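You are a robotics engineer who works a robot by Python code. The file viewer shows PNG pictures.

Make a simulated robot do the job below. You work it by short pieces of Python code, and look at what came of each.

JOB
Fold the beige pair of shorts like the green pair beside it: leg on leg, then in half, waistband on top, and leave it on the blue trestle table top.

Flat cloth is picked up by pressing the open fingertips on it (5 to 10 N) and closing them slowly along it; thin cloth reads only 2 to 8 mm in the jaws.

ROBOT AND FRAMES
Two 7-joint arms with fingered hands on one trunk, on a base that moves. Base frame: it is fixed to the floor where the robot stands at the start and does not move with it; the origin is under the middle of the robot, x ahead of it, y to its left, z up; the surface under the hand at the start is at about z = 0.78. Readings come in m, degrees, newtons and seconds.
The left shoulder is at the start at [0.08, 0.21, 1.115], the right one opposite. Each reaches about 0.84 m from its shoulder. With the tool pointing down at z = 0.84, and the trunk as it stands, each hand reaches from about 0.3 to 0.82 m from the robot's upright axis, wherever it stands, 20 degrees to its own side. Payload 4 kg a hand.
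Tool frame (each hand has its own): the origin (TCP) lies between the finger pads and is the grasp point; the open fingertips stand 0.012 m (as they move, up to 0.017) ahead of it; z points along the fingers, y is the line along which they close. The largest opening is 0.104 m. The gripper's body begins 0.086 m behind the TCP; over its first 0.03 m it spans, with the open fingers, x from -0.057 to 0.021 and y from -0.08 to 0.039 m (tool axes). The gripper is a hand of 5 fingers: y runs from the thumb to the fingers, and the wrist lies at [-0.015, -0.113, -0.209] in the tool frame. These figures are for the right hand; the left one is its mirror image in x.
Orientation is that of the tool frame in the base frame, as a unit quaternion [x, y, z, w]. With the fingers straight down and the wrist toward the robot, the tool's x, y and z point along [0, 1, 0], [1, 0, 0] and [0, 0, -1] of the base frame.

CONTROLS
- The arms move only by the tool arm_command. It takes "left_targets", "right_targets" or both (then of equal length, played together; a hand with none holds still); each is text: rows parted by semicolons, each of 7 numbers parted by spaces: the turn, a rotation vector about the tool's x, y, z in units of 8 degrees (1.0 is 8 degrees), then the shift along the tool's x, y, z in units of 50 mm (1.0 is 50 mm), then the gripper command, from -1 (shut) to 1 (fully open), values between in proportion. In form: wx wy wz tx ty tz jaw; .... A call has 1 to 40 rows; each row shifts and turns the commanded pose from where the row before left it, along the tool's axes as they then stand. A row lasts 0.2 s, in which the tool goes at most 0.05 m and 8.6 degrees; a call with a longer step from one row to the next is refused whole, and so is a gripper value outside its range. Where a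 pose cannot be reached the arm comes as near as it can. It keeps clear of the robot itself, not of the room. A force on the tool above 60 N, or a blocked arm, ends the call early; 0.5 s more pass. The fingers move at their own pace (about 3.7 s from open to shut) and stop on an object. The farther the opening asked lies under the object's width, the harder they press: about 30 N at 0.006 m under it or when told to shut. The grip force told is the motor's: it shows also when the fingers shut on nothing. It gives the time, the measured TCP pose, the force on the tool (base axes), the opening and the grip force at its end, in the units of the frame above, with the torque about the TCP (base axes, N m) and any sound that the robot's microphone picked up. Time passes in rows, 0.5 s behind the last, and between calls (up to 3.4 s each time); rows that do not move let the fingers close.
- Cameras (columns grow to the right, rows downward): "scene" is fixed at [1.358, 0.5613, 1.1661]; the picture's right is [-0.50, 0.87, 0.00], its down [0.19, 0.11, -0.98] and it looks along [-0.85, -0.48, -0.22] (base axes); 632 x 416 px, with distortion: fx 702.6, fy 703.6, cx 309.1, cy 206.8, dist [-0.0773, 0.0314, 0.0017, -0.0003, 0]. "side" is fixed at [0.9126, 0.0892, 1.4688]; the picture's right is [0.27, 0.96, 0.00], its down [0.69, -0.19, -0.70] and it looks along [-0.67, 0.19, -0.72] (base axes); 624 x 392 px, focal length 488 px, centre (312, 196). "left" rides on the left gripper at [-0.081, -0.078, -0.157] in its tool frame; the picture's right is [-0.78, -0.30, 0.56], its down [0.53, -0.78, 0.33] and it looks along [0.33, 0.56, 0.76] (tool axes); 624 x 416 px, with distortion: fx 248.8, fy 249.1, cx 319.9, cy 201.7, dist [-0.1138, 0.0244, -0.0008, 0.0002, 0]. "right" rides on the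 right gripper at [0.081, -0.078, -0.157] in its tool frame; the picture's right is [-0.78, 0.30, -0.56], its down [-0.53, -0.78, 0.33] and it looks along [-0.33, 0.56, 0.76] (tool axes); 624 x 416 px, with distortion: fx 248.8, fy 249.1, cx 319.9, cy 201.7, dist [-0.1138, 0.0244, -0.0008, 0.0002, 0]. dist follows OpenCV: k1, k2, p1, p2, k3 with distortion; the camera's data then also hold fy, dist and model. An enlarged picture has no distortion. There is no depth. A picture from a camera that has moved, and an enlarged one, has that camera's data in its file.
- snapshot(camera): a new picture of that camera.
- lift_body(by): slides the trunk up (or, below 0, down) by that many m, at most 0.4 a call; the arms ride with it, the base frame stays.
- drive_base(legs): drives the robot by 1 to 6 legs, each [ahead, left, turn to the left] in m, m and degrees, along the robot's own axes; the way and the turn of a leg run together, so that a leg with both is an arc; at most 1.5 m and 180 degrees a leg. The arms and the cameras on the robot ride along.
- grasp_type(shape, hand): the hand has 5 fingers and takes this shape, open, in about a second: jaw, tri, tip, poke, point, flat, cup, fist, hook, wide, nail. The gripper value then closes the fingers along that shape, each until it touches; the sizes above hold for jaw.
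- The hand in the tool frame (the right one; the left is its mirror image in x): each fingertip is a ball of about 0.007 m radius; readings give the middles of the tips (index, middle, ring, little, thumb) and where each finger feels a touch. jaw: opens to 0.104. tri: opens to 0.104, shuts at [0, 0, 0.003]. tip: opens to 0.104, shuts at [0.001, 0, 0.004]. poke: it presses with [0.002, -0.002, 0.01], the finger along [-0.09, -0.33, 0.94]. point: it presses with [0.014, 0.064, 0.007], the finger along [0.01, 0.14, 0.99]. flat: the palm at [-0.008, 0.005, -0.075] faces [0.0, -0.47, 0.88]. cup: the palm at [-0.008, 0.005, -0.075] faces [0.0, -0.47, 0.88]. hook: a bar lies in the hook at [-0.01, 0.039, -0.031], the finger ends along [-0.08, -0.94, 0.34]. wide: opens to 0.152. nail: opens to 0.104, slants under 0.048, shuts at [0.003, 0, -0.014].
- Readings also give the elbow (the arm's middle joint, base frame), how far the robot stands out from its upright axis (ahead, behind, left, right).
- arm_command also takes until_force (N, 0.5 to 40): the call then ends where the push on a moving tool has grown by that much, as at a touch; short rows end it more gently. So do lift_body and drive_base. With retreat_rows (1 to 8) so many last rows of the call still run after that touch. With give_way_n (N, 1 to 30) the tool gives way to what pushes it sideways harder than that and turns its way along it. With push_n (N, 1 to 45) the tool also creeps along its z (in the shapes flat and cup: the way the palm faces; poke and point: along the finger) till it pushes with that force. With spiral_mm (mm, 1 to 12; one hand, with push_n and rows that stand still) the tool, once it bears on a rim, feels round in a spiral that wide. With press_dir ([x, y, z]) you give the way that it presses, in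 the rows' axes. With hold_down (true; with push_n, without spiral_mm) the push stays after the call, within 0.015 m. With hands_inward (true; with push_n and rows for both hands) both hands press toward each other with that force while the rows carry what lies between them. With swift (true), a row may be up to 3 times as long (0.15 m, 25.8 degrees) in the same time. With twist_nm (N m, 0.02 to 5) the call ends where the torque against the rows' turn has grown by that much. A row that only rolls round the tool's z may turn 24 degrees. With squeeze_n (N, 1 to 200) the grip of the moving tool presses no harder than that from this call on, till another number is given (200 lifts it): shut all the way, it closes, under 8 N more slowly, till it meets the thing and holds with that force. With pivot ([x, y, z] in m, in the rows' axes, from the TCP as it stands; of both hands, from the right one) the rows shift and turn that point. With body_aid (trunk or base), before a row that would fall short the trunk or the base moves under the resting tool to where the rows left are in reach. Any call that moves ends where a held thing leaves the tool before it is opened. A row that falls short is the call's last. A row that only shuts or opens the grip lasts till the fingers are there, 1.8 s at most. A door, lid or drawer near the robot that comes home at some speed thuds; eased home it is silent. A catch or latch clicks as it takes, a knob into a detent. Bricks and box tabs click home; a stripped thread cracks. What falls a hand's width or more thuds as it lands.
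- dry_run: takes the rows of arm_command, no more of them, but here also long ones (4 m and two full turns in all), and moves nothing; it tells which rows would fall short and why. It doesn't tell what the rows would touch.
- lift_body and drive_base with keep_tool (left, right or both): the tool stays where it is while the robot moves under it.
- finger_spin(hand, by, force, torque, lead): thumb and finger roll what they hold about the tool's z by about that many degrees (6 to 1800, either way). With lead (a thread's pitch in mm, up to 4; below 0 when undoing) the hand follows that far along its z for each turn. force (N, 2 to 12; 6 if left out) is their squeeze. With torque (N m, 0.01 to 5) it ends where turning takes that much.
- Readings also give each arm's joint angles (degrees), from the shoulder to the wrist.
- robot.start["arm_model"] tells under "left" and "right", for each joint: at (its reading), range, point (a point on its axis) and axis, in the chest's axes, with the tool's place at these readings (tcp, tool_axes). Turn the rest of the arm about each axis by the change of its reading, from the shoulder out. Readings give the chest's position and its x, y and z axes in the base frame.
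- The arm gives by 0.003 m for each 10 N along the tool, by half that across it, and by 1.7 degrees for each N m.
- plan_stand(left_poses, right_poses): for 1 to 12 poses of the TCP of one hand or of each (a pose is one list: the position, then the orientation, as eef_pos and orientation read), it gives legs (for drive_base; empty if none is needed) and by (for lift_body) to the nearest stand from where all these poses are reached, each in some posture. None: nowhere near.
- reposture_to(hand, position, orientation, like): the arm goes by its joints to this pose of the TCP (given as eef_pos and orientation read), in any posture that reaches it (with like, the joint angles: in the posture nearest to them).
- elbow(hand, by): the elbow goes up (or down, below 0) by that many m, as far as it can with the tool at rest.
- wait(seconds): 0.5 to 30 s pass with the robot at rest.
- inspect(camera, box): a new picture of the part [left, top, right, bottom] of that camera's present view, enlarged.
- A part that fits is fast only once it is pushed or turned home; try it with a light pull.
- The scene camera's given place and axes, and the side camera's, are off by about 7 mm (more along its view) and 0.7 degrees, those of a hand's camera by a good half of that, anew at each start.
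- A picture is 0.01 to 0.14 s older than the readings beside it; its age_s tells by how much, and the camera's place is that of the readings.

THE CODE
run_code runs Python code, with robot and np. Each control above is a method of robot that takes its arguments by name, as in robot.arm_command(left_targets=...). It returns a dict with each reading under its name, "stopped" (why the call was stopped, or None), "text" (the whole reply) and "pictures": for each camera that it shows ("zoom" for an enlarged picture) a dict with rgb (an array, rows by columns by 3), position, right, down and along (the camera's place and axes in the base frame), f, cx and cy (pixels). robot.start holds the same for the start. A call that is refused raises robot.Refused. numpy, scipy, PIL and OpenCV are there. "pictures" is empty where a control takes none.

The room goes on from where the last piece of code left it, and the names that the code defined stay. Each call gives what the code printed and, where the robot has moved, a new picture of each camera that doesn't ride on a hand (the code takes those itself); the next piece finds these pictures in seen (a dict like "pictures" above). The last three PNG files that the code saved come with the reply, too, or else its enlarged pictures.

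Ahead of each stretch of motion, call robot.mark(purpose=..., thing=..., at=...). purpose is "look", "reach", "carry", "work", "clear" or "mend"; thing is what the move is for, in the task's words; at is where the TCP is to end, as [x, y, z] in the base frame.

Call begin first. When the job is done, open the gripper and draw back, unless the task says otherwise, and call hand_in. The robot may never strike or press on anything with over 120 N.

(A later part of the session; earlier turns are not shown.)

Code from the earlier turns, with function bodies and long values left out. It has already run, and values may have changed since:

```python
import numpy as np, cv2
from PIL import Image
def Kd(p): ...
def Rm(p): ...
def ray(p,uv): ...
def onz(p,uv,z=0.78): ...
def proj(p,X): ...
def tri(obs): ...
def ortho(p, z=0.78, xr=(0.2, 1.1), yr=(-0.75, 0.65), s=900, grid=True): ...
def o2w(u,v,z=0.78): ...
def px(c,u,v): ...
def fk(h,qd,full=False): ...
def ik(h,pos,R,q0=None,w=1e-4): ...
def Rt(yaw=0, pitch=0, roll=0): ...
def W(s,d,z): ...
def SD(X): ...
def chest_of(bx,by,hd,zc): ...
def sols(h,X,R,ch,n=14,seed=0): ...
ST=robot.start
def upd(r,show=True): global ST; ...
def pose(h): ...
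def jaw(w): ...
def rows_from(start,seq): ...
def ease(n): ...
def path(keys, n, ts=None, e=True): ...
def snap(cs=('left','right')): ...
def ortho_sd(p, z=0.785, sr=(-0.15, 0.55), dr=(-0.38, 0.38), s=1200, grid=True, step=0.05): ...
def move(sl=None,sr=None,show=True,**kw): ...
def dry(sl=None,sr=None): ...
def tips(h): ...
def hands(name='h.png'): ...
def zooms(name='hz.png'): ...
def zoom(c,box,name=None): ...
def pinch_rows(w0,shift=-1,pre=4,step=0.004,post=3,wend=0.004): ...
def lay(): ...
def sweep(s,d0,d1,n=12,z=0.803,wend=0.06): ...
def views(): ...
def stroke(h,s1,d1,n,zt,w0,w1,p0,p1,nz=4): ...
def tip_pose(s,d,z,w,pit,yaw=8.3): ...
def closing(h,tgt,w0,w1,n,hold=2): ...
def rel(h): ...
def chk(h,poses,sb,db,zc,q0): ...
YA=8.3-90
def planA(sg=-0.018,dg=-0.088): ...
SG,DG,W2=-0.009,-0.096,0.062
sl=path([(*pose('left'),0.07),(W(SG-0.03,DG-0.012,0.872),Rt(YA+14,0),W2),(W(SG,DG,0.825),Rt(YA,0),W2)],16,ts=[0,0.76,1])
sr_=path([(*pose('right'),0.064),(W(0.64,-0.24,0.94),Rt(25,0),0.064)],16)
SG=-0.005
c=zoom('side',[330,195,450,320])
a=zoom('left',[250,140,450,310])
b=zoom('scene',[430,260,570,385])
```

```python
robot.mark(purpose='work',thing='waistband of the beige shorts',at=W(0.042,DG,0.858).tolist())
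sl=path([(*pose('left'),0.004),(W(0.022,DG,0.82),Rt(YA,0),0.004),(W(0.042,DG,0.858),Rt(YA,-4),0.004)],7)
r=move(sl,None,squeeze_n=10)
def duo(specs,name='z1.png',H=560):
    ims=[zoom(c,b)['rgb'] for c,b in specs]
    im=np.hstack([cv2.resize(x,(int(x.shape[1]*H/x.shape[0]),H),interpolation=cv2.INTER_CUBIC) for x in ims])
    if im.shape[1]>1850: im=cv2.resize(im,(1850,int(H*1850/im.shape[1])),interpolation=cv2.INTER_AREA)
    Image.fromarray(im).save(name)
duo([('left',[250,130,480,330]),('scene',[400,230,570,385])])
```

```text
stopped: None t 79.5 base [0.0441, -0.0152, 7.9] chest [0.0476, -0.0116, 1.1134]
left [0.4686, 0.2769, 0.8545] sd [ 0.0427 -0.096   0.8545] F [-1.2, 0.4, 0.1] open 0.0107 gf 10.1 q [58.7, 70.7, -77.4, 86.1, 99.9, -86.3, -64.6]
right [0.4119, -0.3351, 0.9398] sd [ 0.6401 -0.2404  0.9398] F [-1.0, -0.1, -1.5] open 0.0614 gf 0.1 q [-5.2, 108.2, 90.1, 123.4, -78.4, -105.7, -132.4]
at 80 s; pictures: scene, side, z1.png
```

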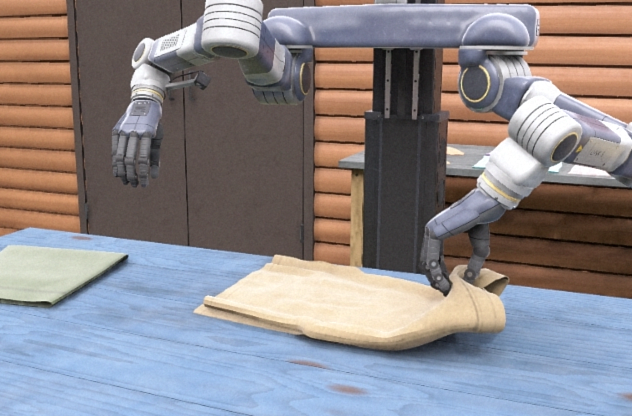

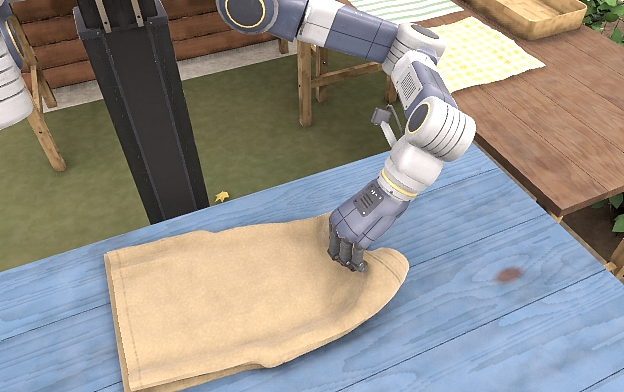

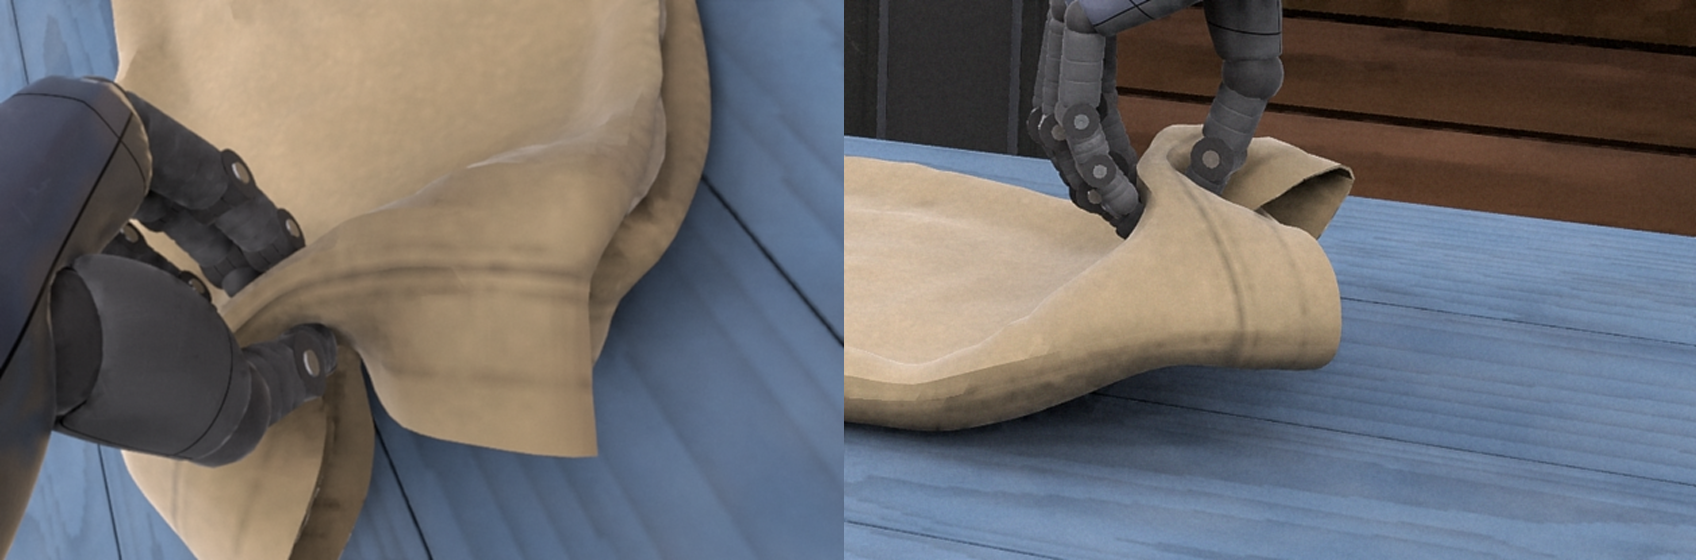

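```python
robot.mark(purpose='work',thing='waistband of the beige shorts',at=W(0.235,DG,0.925).tolist())
sl=path([(*pose('left'),0.004),(W(0.095,DG,0.912),Rt(YA,-14),0.004),(W(0.17,DG,0.938),Rt(YA,-30),0.004),(W(0.24,DG,0.922),Rt(YA,-46),0.004)],13)
b=path([sl[-1],(W(0.29,DG,0.885),Rt(YA,-58),0.004),(W(0.325,DG,0.835),Rt(YA,-68),0.004)],8)
t=dry(sl+b,None)
t=dry(sl,None)
if t.startswith('every'):
    r=move(sl,None,squeeze_n=10)
    Q=views()
    duo([('scene',[190,160,480,380]),('side',[90,160,380,392])])
```

```text
every row is in reach
left fingertips at the last pose, as now bent (base frame): [[0.503, -0.003, 0.82], [0.52, -0.002, 0.821], [0.537, -0.001, 0.825], [0.553, -0.01, 0.829], [0.507, 0.003, 0.84]]
every row is in reach
left fingertips at the last pose, as now bent (base frame): [[0.492, 0.076, 0.909], [0.509, 0.077, 0.91], [0.525, 0.08, 0.915], [0.541, 0.073, 0.922], [0.495, 0.089, 0.926]]
stopped: None t 82.6 base [0.0441, -0.0152, 7.9] chest [0.0484, -0.0128, 1.1127]
left [0.4974, 0.0815, 0.9201] sd [ 0.2402 -0.0957  0.9201] F [0.4, 0.6, -1.1] open 0.0107 gf 9.8 q [2.4, 95.0, -89.6, 70.2, 90.6, -100.7, -22.1]
right [0.4121, -0.3362, 0.9393] sd [ 0.6412 -0.2404  0.9393] F [-1.2, 0.0, -1.6] open 0.0614 gf 0.0 q [-5.2, 108.2, 90.0, 123.5, -78.5, -105.8, -132.4]
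at 83 s; pictures: scene, side, h.png, o.png, z1.png
```

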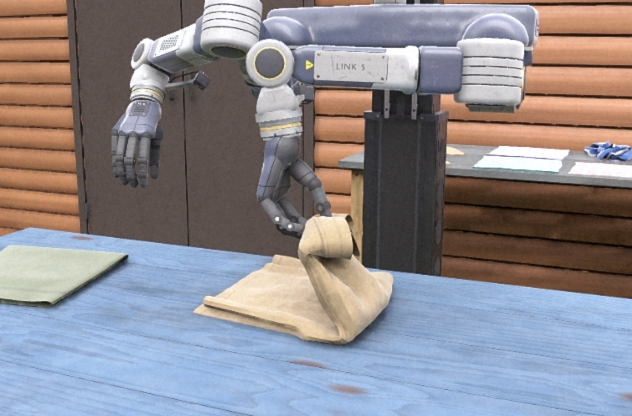

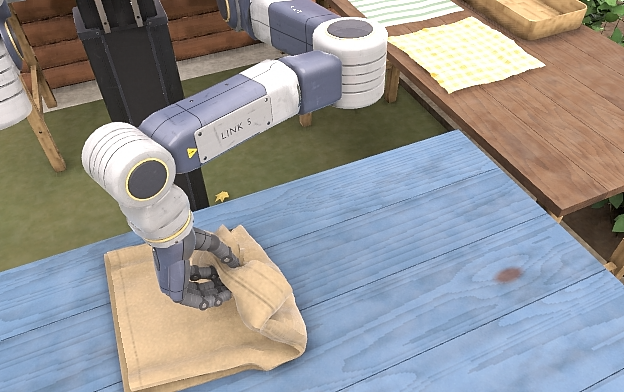

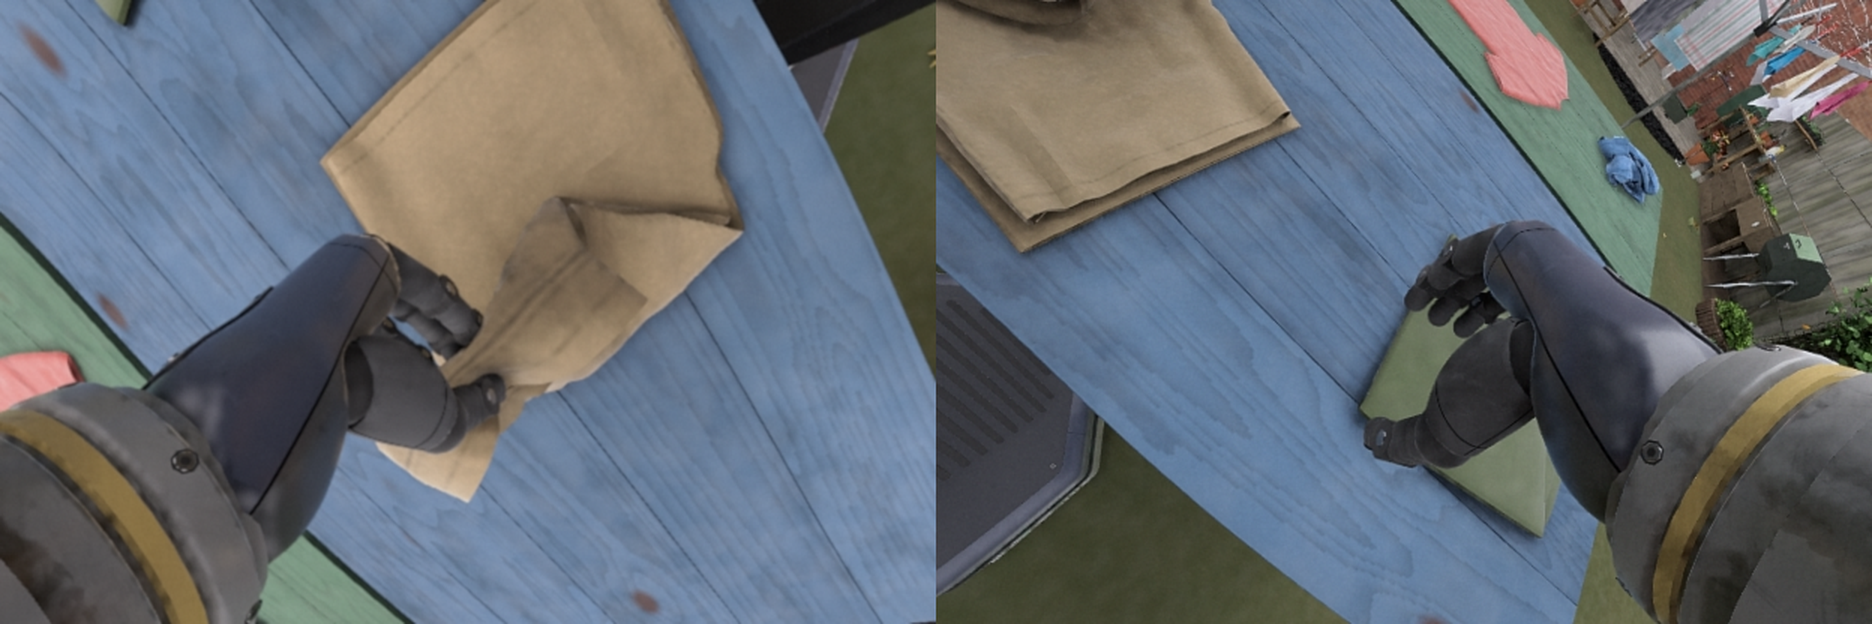

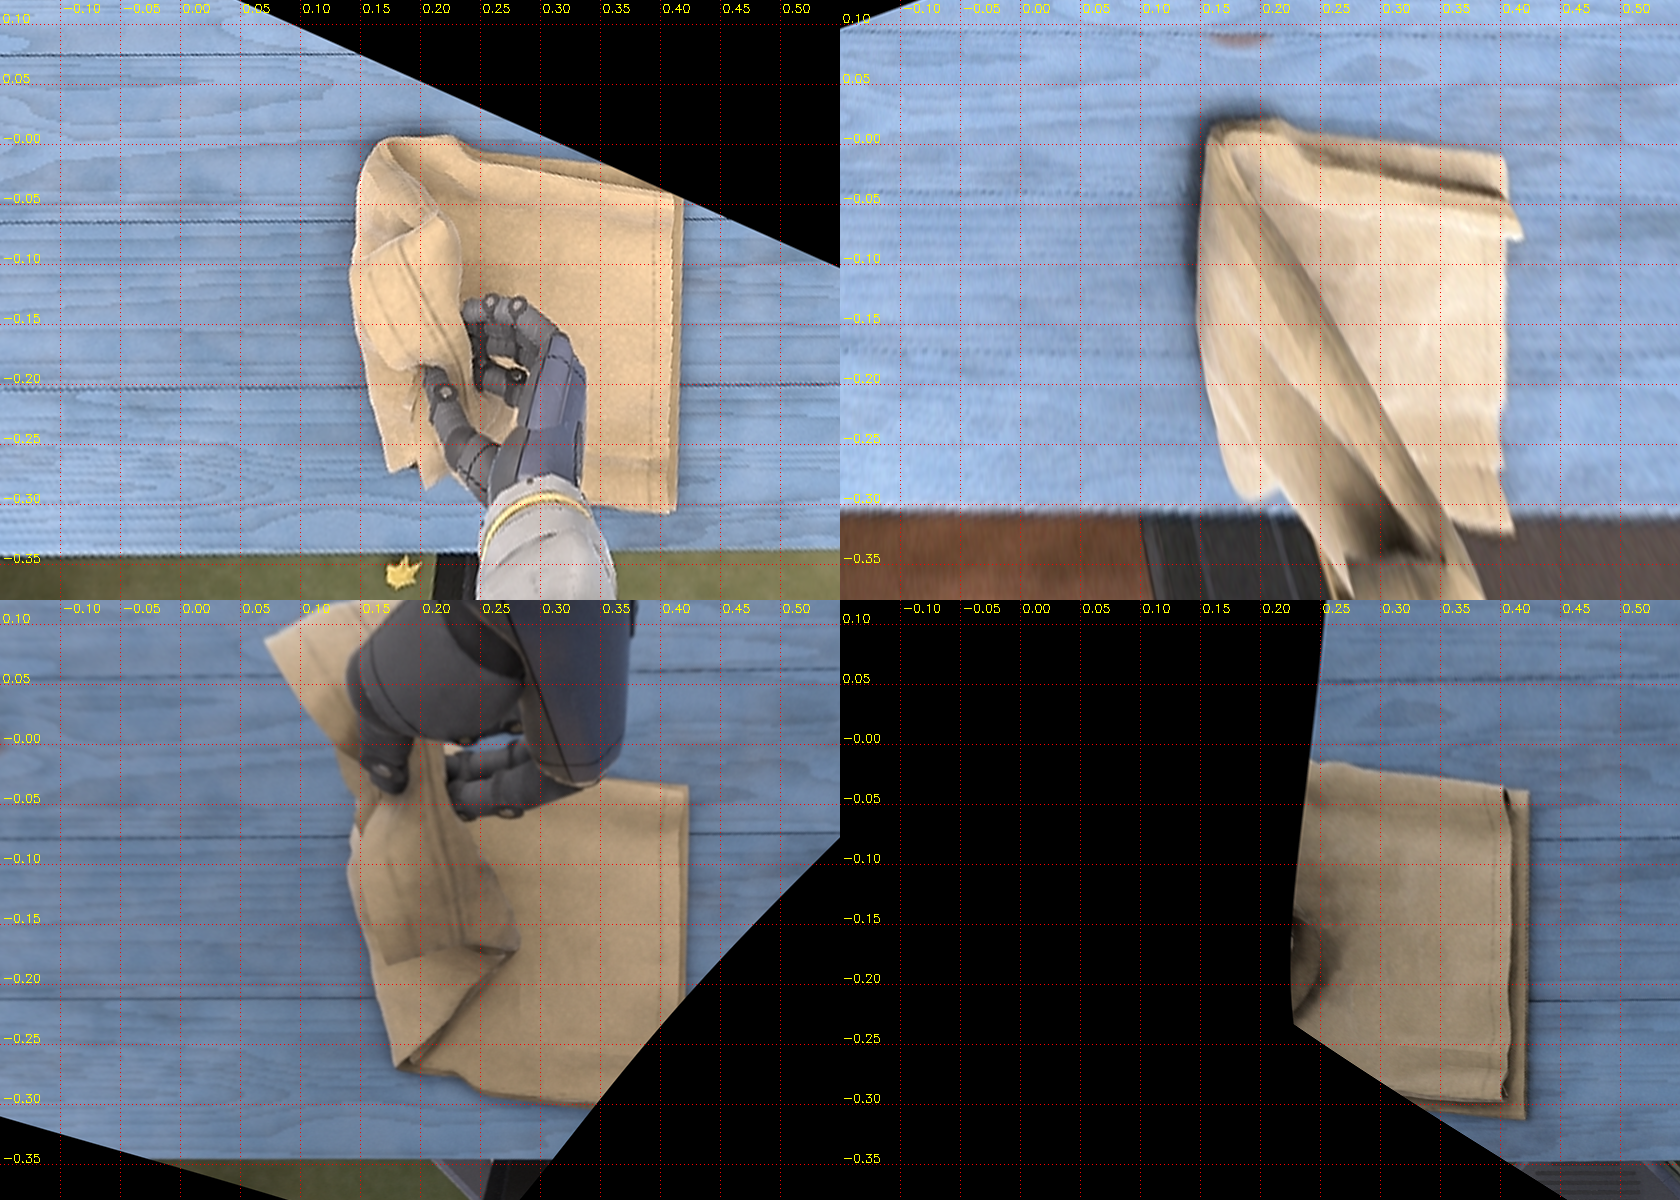

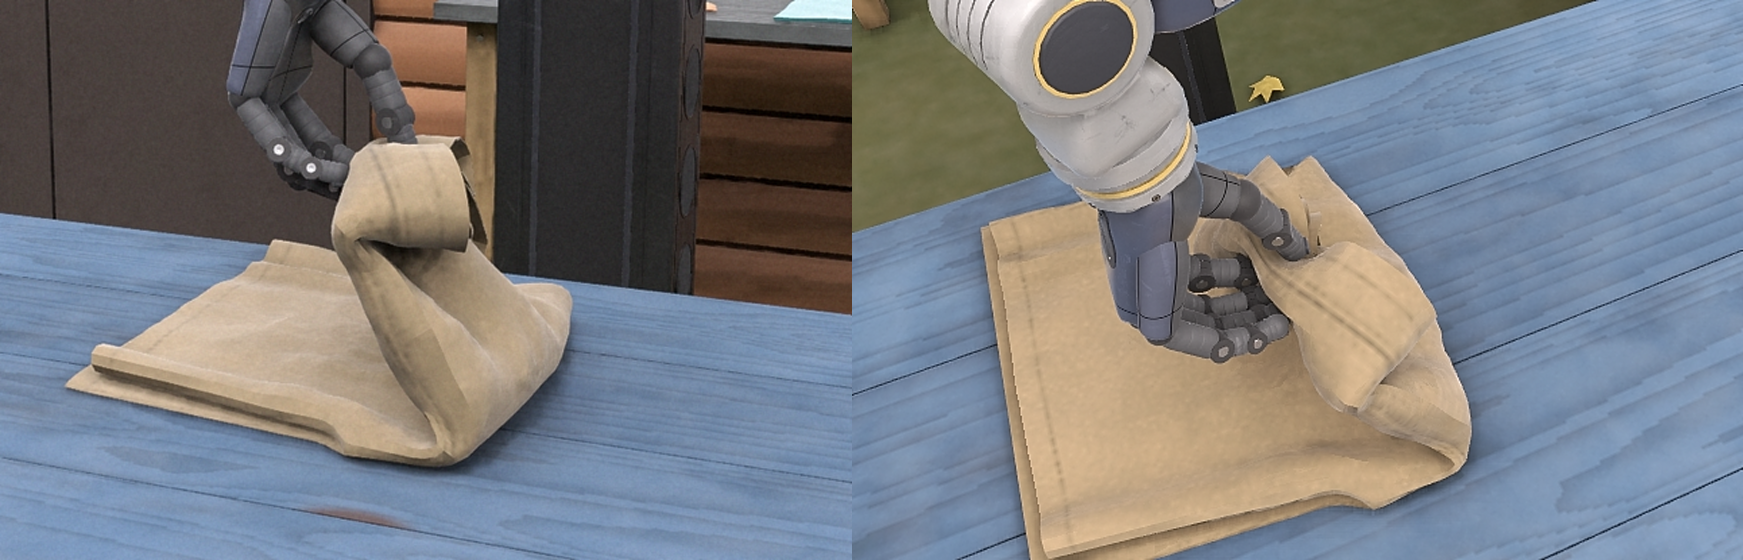

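```python
robot.mark(purpose='work',thing='waistband of the beige shorts',at=W(0.33,-0.098,0.822).tolist())
sl=path([(*pose('left'),0.004),(W(0.295,-0.097,0.882),Rt(YA,-50),0.004),(W(0.331,-0.098,0.822),Rt(YA,-52),0.004)],8)
t=dry(sl,None)
if t.startswith('every'):
    r=move(sl,None,squeeze_n=10)
    Q=views()
    duo([('scene',[180,200,420,370]),('side',[90,190,340,392])])
```

```text
every row is in reach
left fingertips at the last pose, as now bent (base frame): [[0.502, -0.014, 0.811], [0.519, -0.012, 0.811], [0.536, -0.01, 0.816], [0.551, -0.018, 0.823], [0.505, -0.002, 0.828]]
stopped: None t 85.7 base [0.0441, -0.0152, 7.9] chest [0.0483, -0.0132, 1.1135]
left [0.5069, -0.0087, 0.8226] sd [ 0.3308 -0.0993  0.8226] F [-0.4, 0.1, -0.3] open 0.0107 gf 10.0 q [-20.7, 84.8, -97.3, 44.5, 85.6, -95.0, -24.2]
right [0.4121, -0.3365, 0.9392] sd [ 0.6415 -0.2404  0.9392] F [-1.6, -1.2, -1.8] open 0.0614 gf 0.0 q [-5.2, 108.1, 90.1, 123.5, -78.4, -105.8, -132.4]
at 86 s; pictures: scene, side, h.png, o.png, z1.png
```

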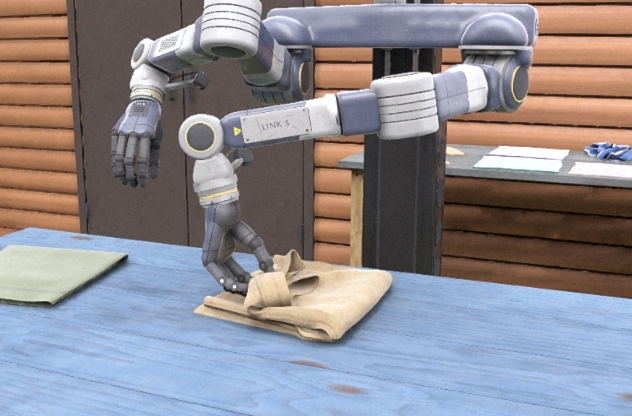

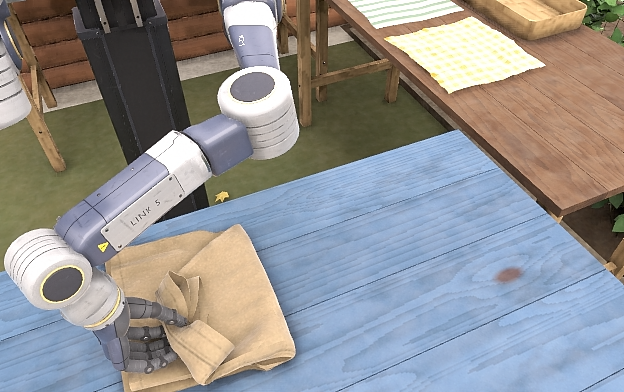

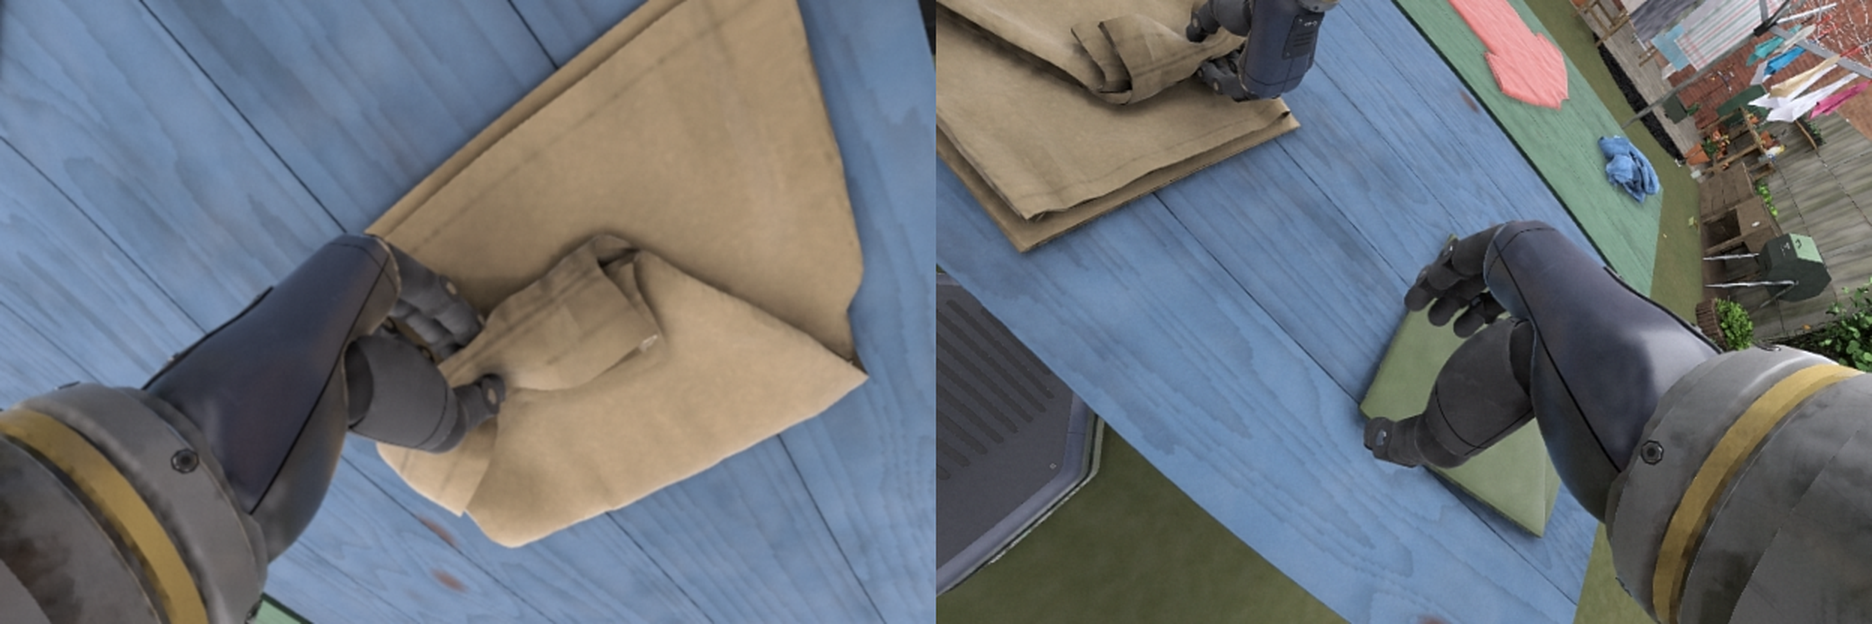

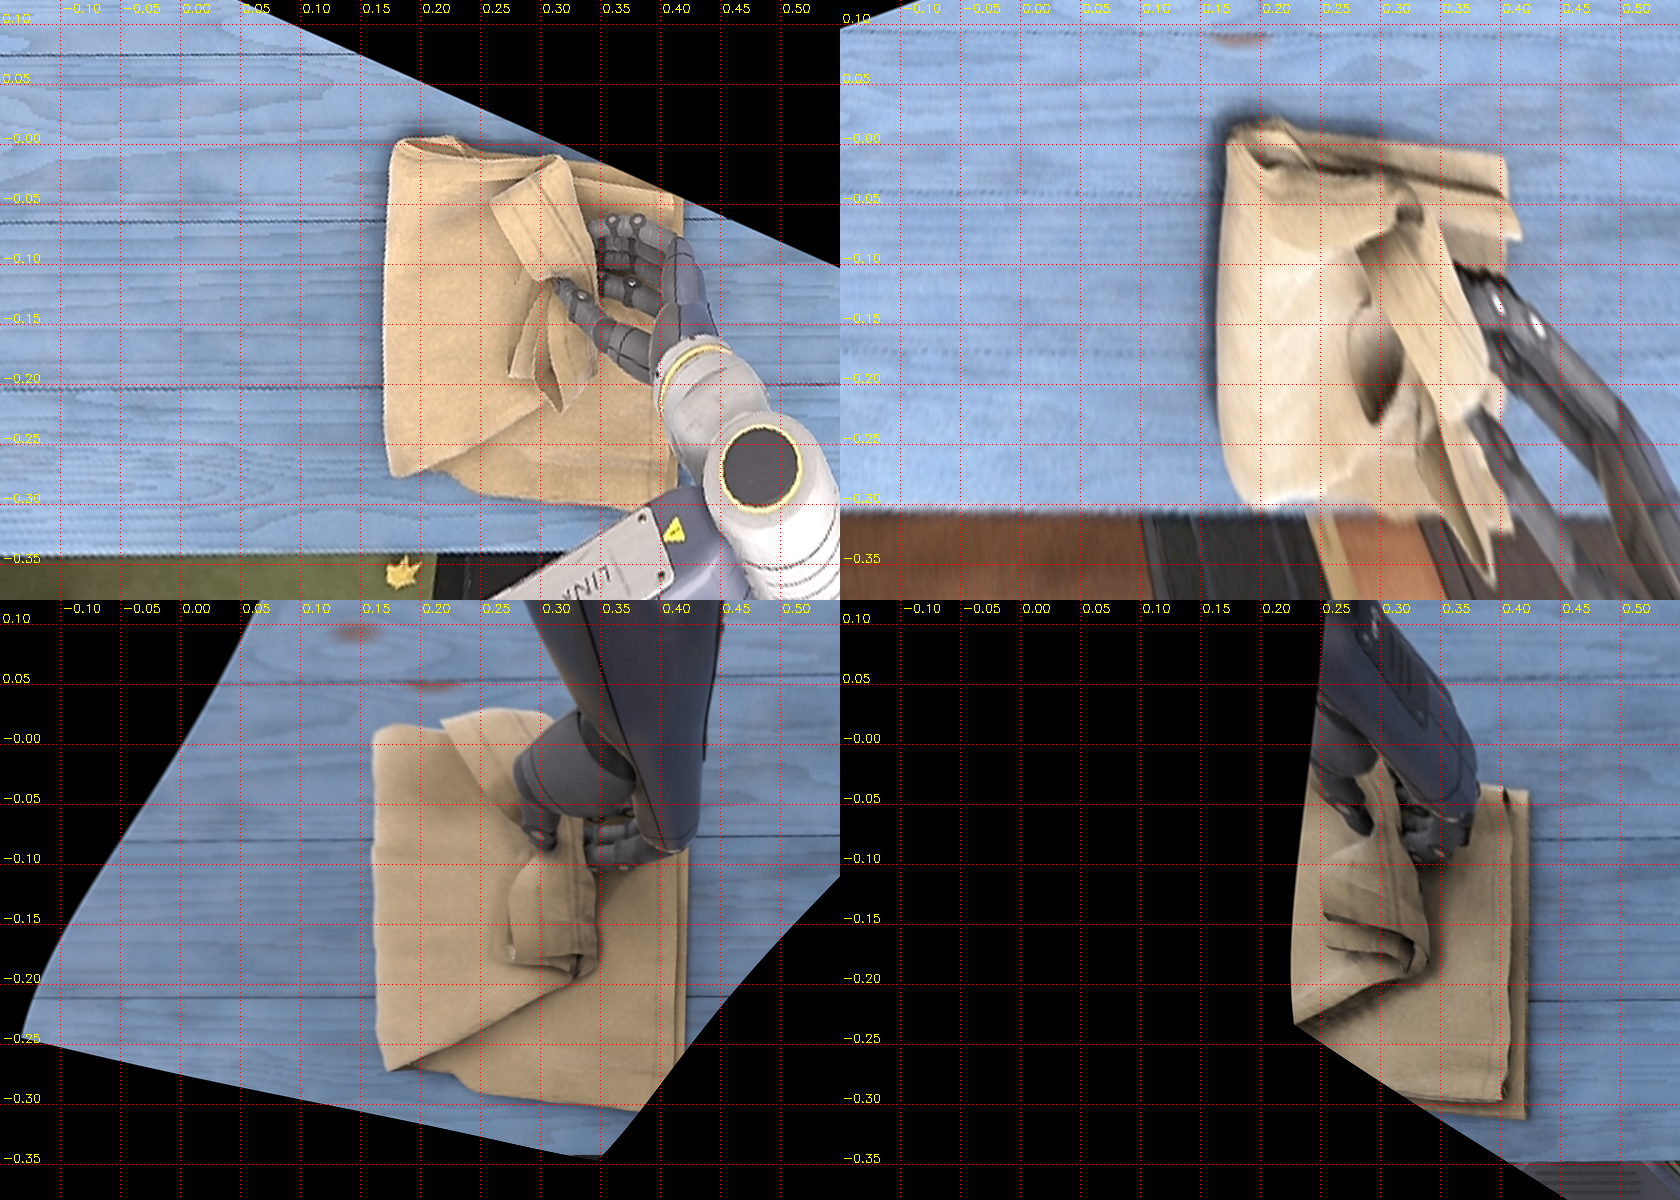

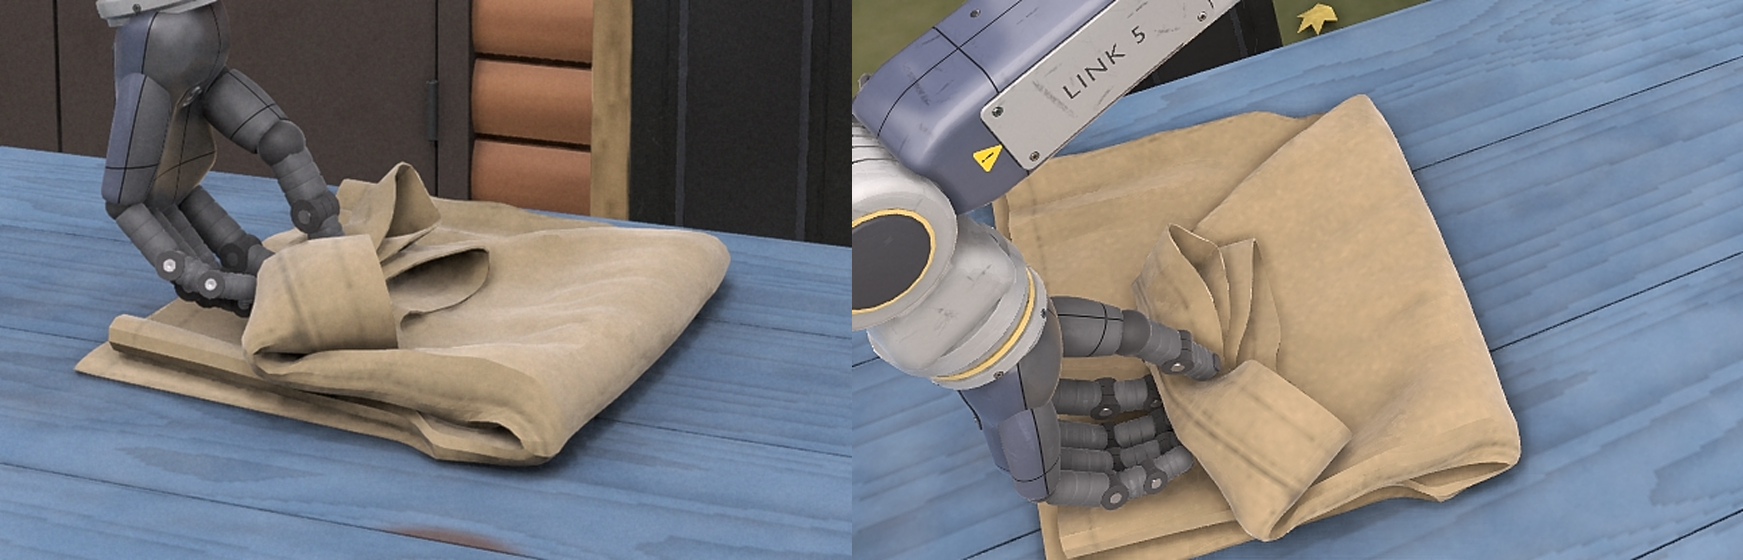

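```python
print(tips('left'))
robot.mark(purpose='work',thing='waistband of the beige shorts',at=tip_pose(0.372,-0.098,0.812,0.104,-14,YA)[0].tolist())
n=17; sl=[]
for i in range(1,n+1):
    f=i/n; w=min(0.104,0.0107+0.0056*i)
    sl.append(tip_pose(np.interp(f,[0,0.4,1],[0.336,0.352,0.372]),-0.099,np.interp(f,[0,0.4,1],[0.811,0.806,0.811]),w,np.interp(f,[0,0.3,1],[-52,-48,-15]),YA))
t=dry(sl,None)
if t.startswith('every'):
    r=move(sl,None)
    print(tips('left'))
    Q=views()
    duo([('scene',[180,200,420,370]),('side',[90,190,340,392])])
```

```text
[[ 0.3348 -0.105   0.8104]
 [ 0.3356 -0.0876  0.8119]
 [ 0.3351 -0.0714  0.8164]
 [ 0.346  -0.057   0.8228]
 [ 0.3235 -0.0997  0.828 ]]
every row is in reach
left fingertips at the last pose, as now bent (base frame): [[0.501, -0.005, 0.823], [0.518, -0.002, 0.824], [0.534, 0.004, 0.828], [0.549, 0.001, 0.839], [0.503, 0.015, 0.83]]
stopped: None t 89.4 base [0.0441, -0.0152, 7.9] chest [0.0481, -0.0123, 1.1131]
left [0.5053, 0.0073, 0.8304] sd [ 0.3148 -0.0986  0.8304] F [-0.8, -0.1, 0.9] open 0.0969 gf 0.0 q [12.4, 78.2, -85.9, 78.4, 86.7, -71.4, -26.1]
right [0.412, -0.3358, 0.9395] sd [ 0.6408 -0.2404  0.9395] F [-1.0, -1.1, -1.4] open 0.0614 gf 0.0 q [-5.2, 108.2, 90.1, 123.5, -78.4, -105.8, -132.4]
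[[ 0.3699 -0.1046  0.8118]
 [ 0.3706 -0.0876  0.8111]
 [ 0.3732 -0.0704  0.8138]
 [ 0.3746 -0.0556  0.8341]
 [ 0.2569 -0.0983  0.844 ]]
at 95 s; pictures: scene, side, h.png, o.png, z1.png
```

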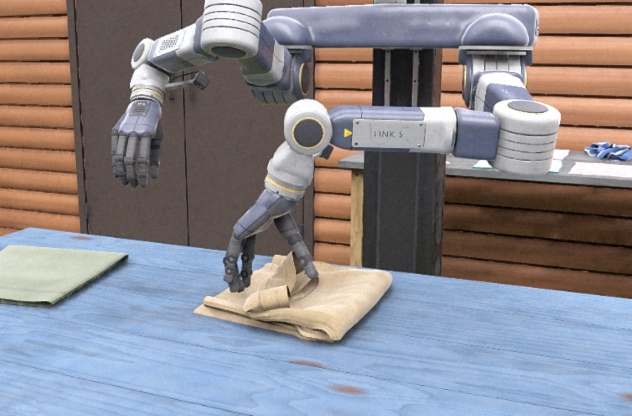

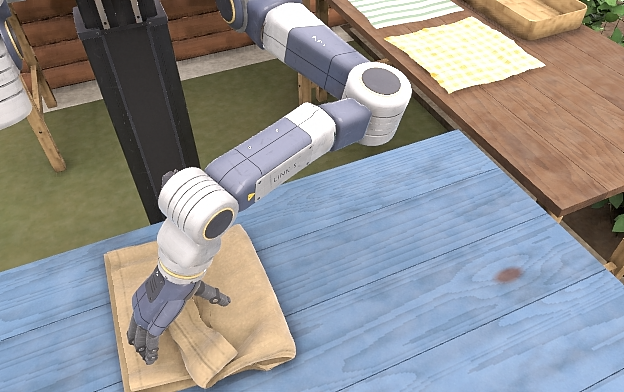

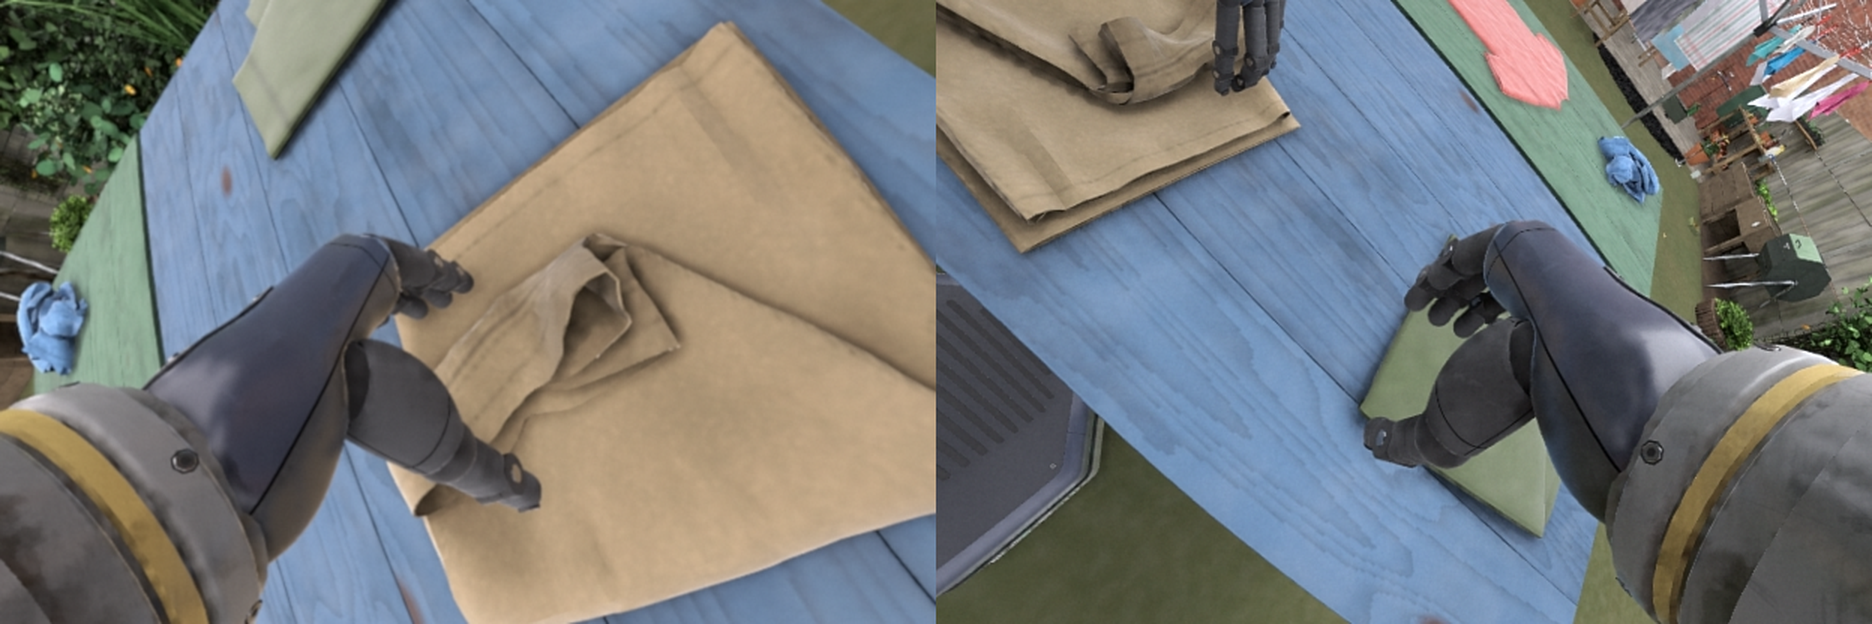

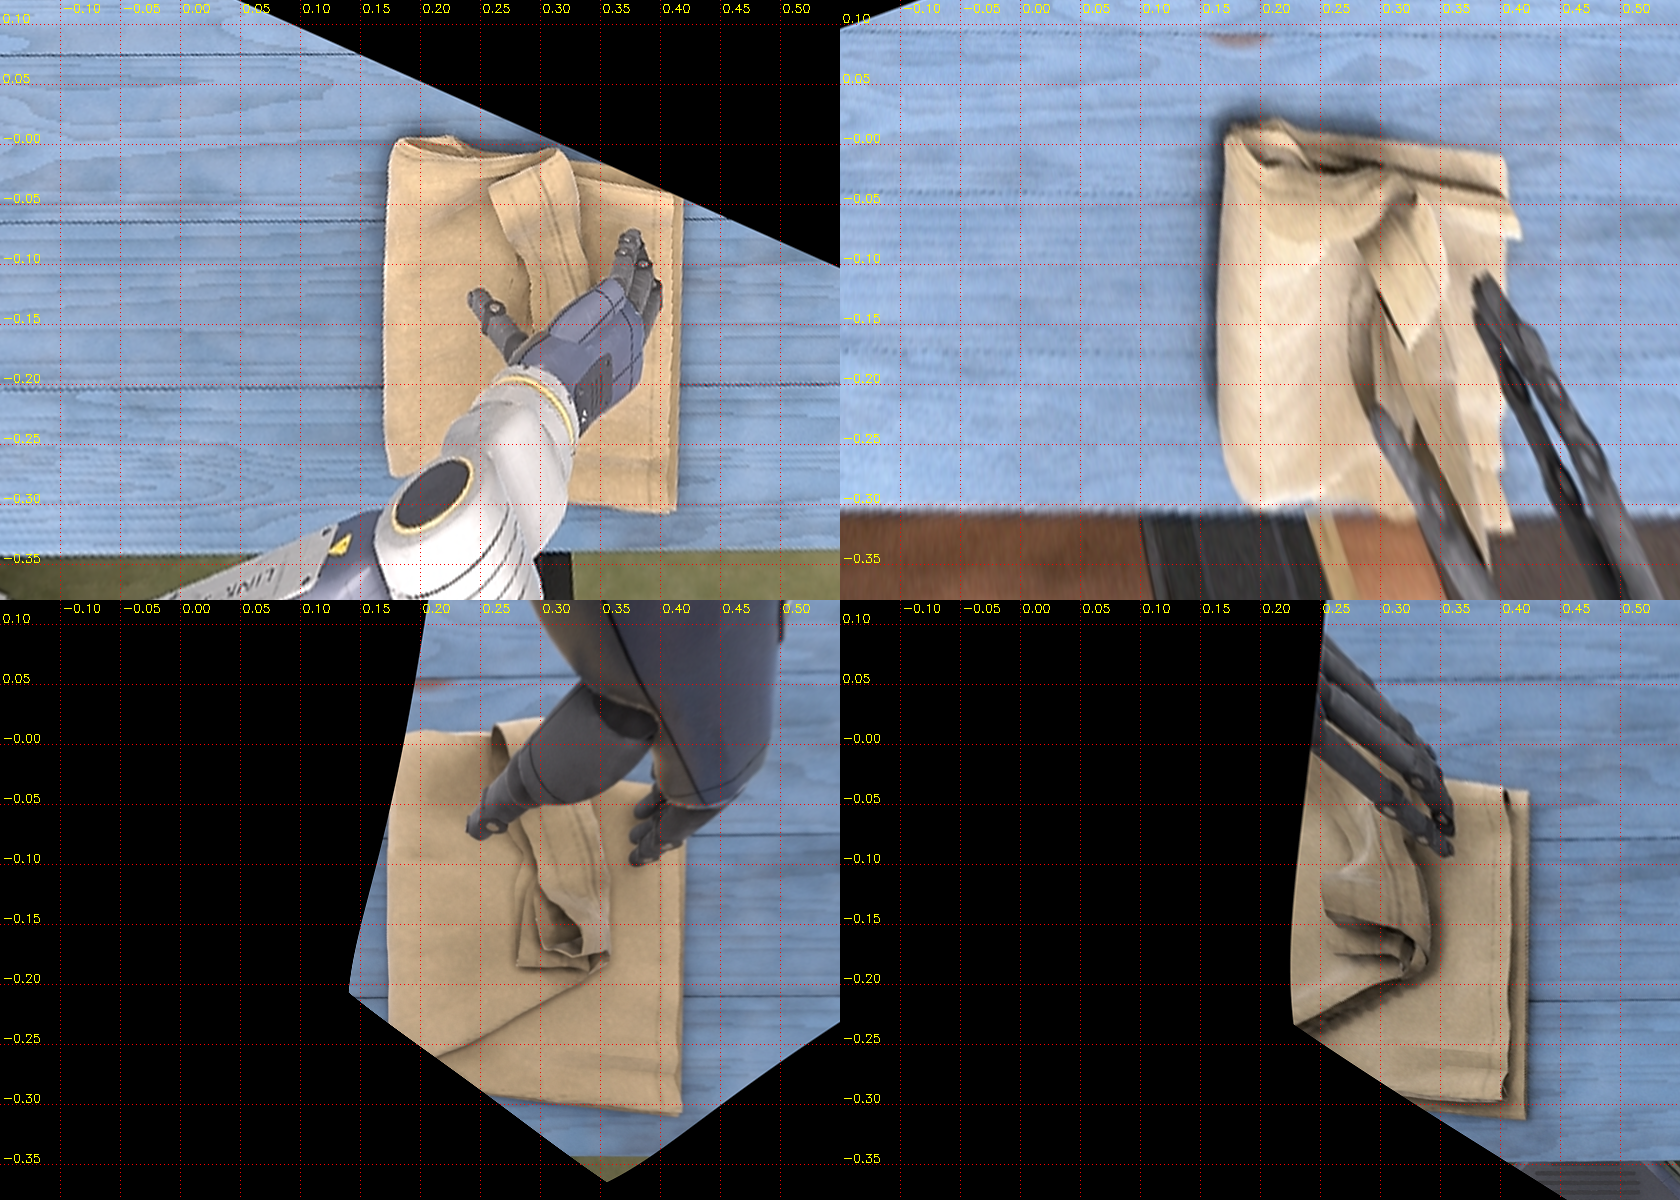

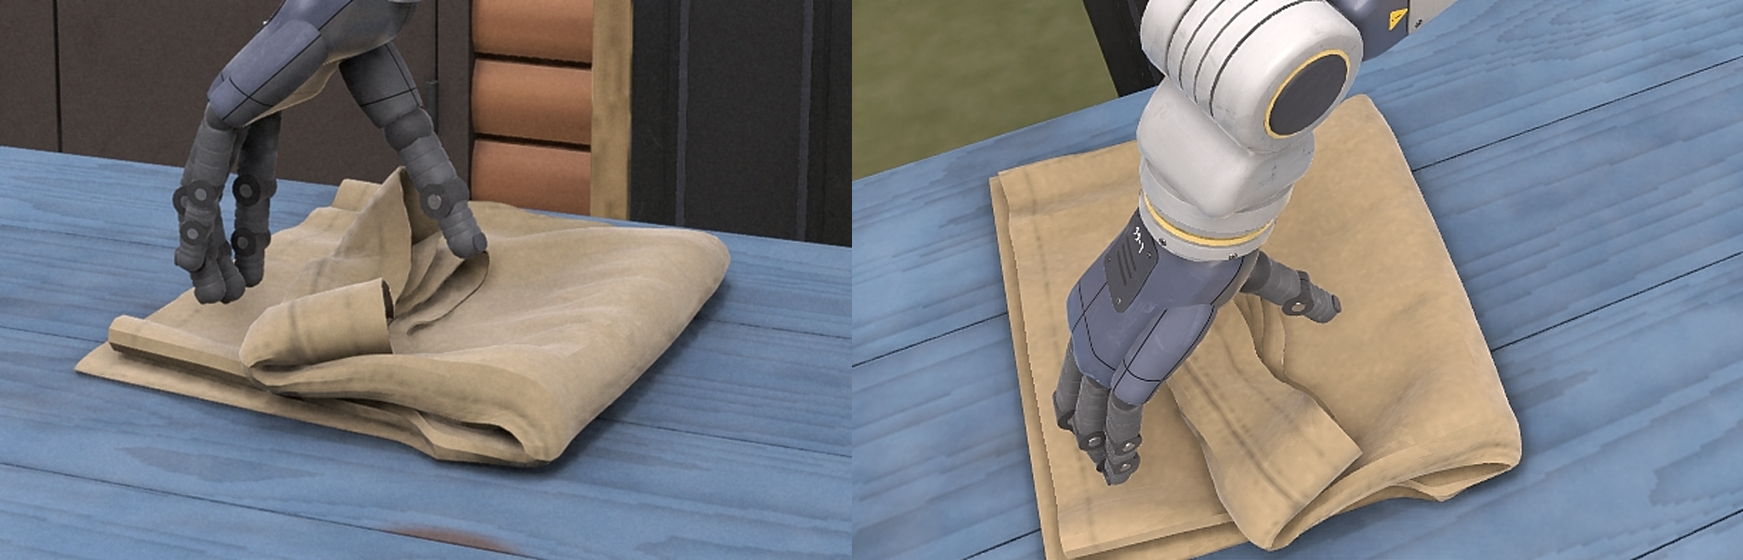

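```python
def th_pose(s,d,z,w,pit,yaw=YA):
    R=Rt(yaw,pit); return (W(s,d,z)-R@np.array([0,-w/2-0.0075,0.003]),R,w)
# triangulate the lowest flap layer's edge
pl=Q['left']; ps=Q['scene']
print(SD(tri([(pl,(678/1.5,347/1.5)),(Q['right'],((1070-936)/1.5,38/1.5))])[0]))
robot.mark(purpose='mend',thing='folded-back waistband',at=th_pose(0.258,-0.10,0.806,0.085,22)[0].tolist())
sl=path([(*pose('left'),0.104),th_pose(0.254,-0.10,0.828,0.095,4),th_pose(0.258,-0.10,0.806,0.085,22)],8,ts=[0,0.5,1])
t=dry(sl,None)
if t.startswith('every'):
    r=move(sl,None)
    print(tips('left'))
    duo([('scene',[220,230,380,350]),('left',[270,130,480,350])])
```

```text
[ 0.27980345 -0.18326091  0.80400844]
every row is in reach
left fingertips at the last pose, as now bent (base frame): [[0.504, -0.038, 0.846], [0.521, -0.037, 0.846], [0.538, -0.033, 0.85], [0.552, -0.021, 0.866], [0.494, 0.071, 0.803]]
stopped: None t 98.4 base [0.0441, -0.0152, 7.9] chest [0.0479, -0.0122, 1.1136]
left [0.5025, 0.0176, 0.827] sd [ 0.3042 -0.0999  0.827 ] F [0.1, -0.1, 1.5] open 0.0869 gf 0.1 q [35.6, 54.1, -78.4, 85.0, 99.9, -57.7, -57.7]
right [0.4119, -0.3357, 0.9395] sd [ 0.6407 -0.2405  0.9395] F [-0.8, -0.3, -2.1] open 0.0614 gf 0.0 q [-5.2, 108.1, 90.2, 123.5, -78.3, -105.7, -132.4]
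[[ 0.3513 -0.1054  0.8419]
 [ 0.3521 -0.0886  0.8421]
 [ 0.3501 -0.0713  0.8453]
 [ 0.3444 -0.0568  0.8599]
 [ 0.2588 -0.0998  0.8058]]
at 98 s; pictures: scene, side, z1.png
```

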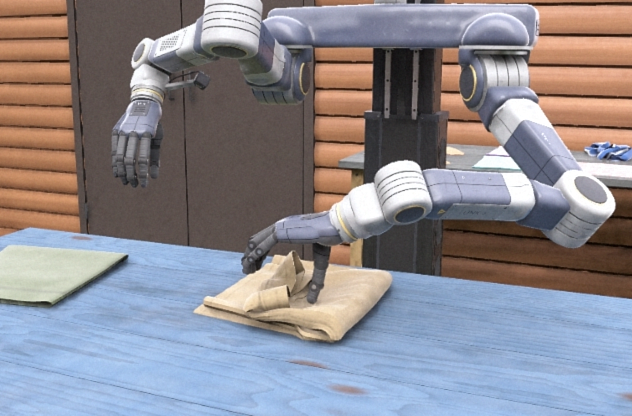

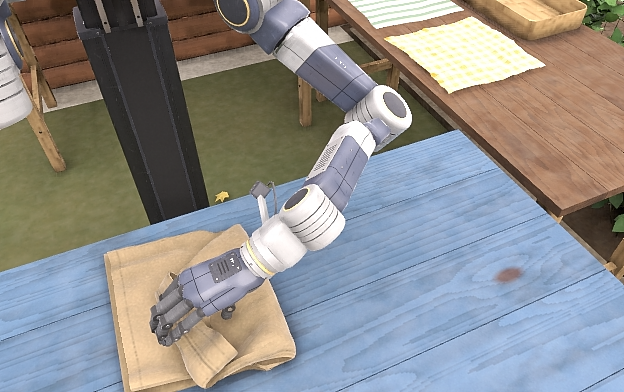

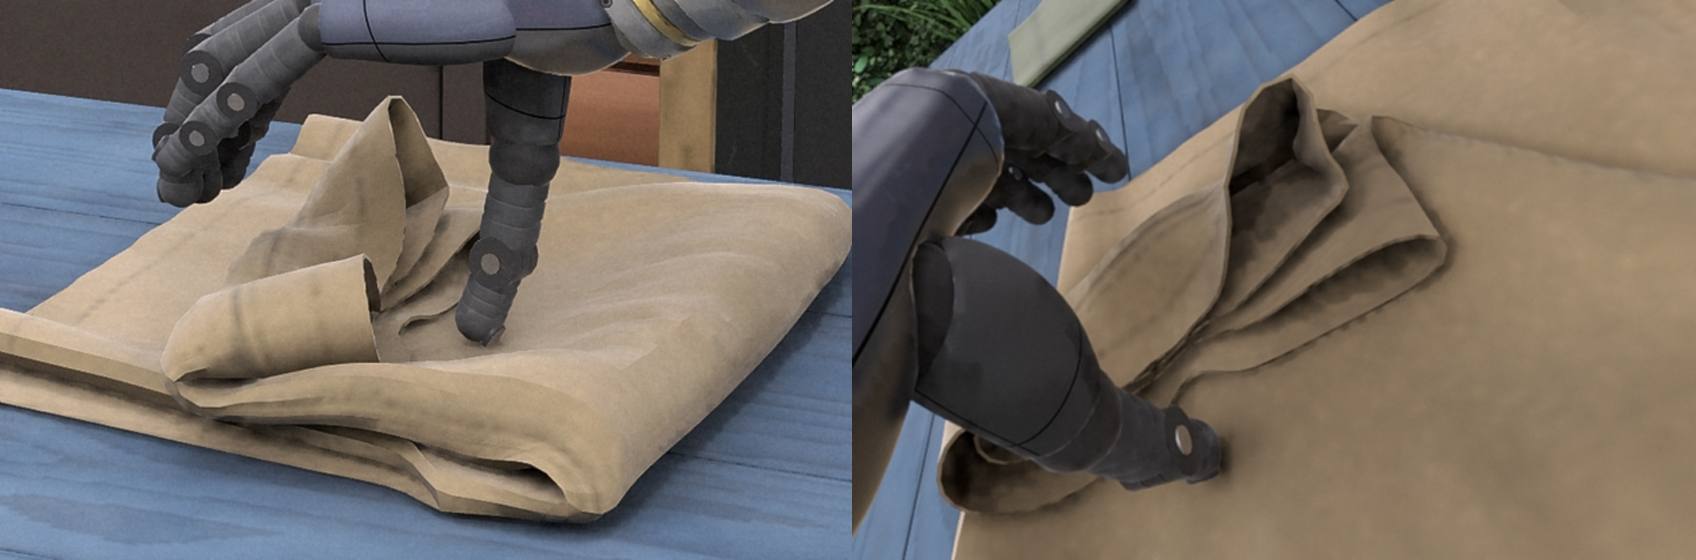

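```python
za=zoom('scene',[220,230,380,350]); zb=zoom('left',[270,130,480,350])
ka=za['rgb'].shape[0]/560; kb=zb['rgb'].shape[0]/560
X,e=tri([(za,(404*ka,321*ka)),(zb,((1189-852)*kb,378*kb))]); print('arch',SD(X),e)
X2,e=tri([(za,(482*ka,322*ka)),(zb,((1203-852)*kb,452*kb))]); print('thumb',SD(X2),e)
```

```text
arch [ 0.27994174 -0.09991288  0.7983689 ] [array([-6.3, -5.7]), array([4.6, 7.9])]
thumb [ 0.25393582 -0.10179236  0.80069225] [array([-7.2, -5.3]), array([ 5.4, 10. ])]
at 98 s; pictures: 206_zoom.png, 207_zoom.png
```

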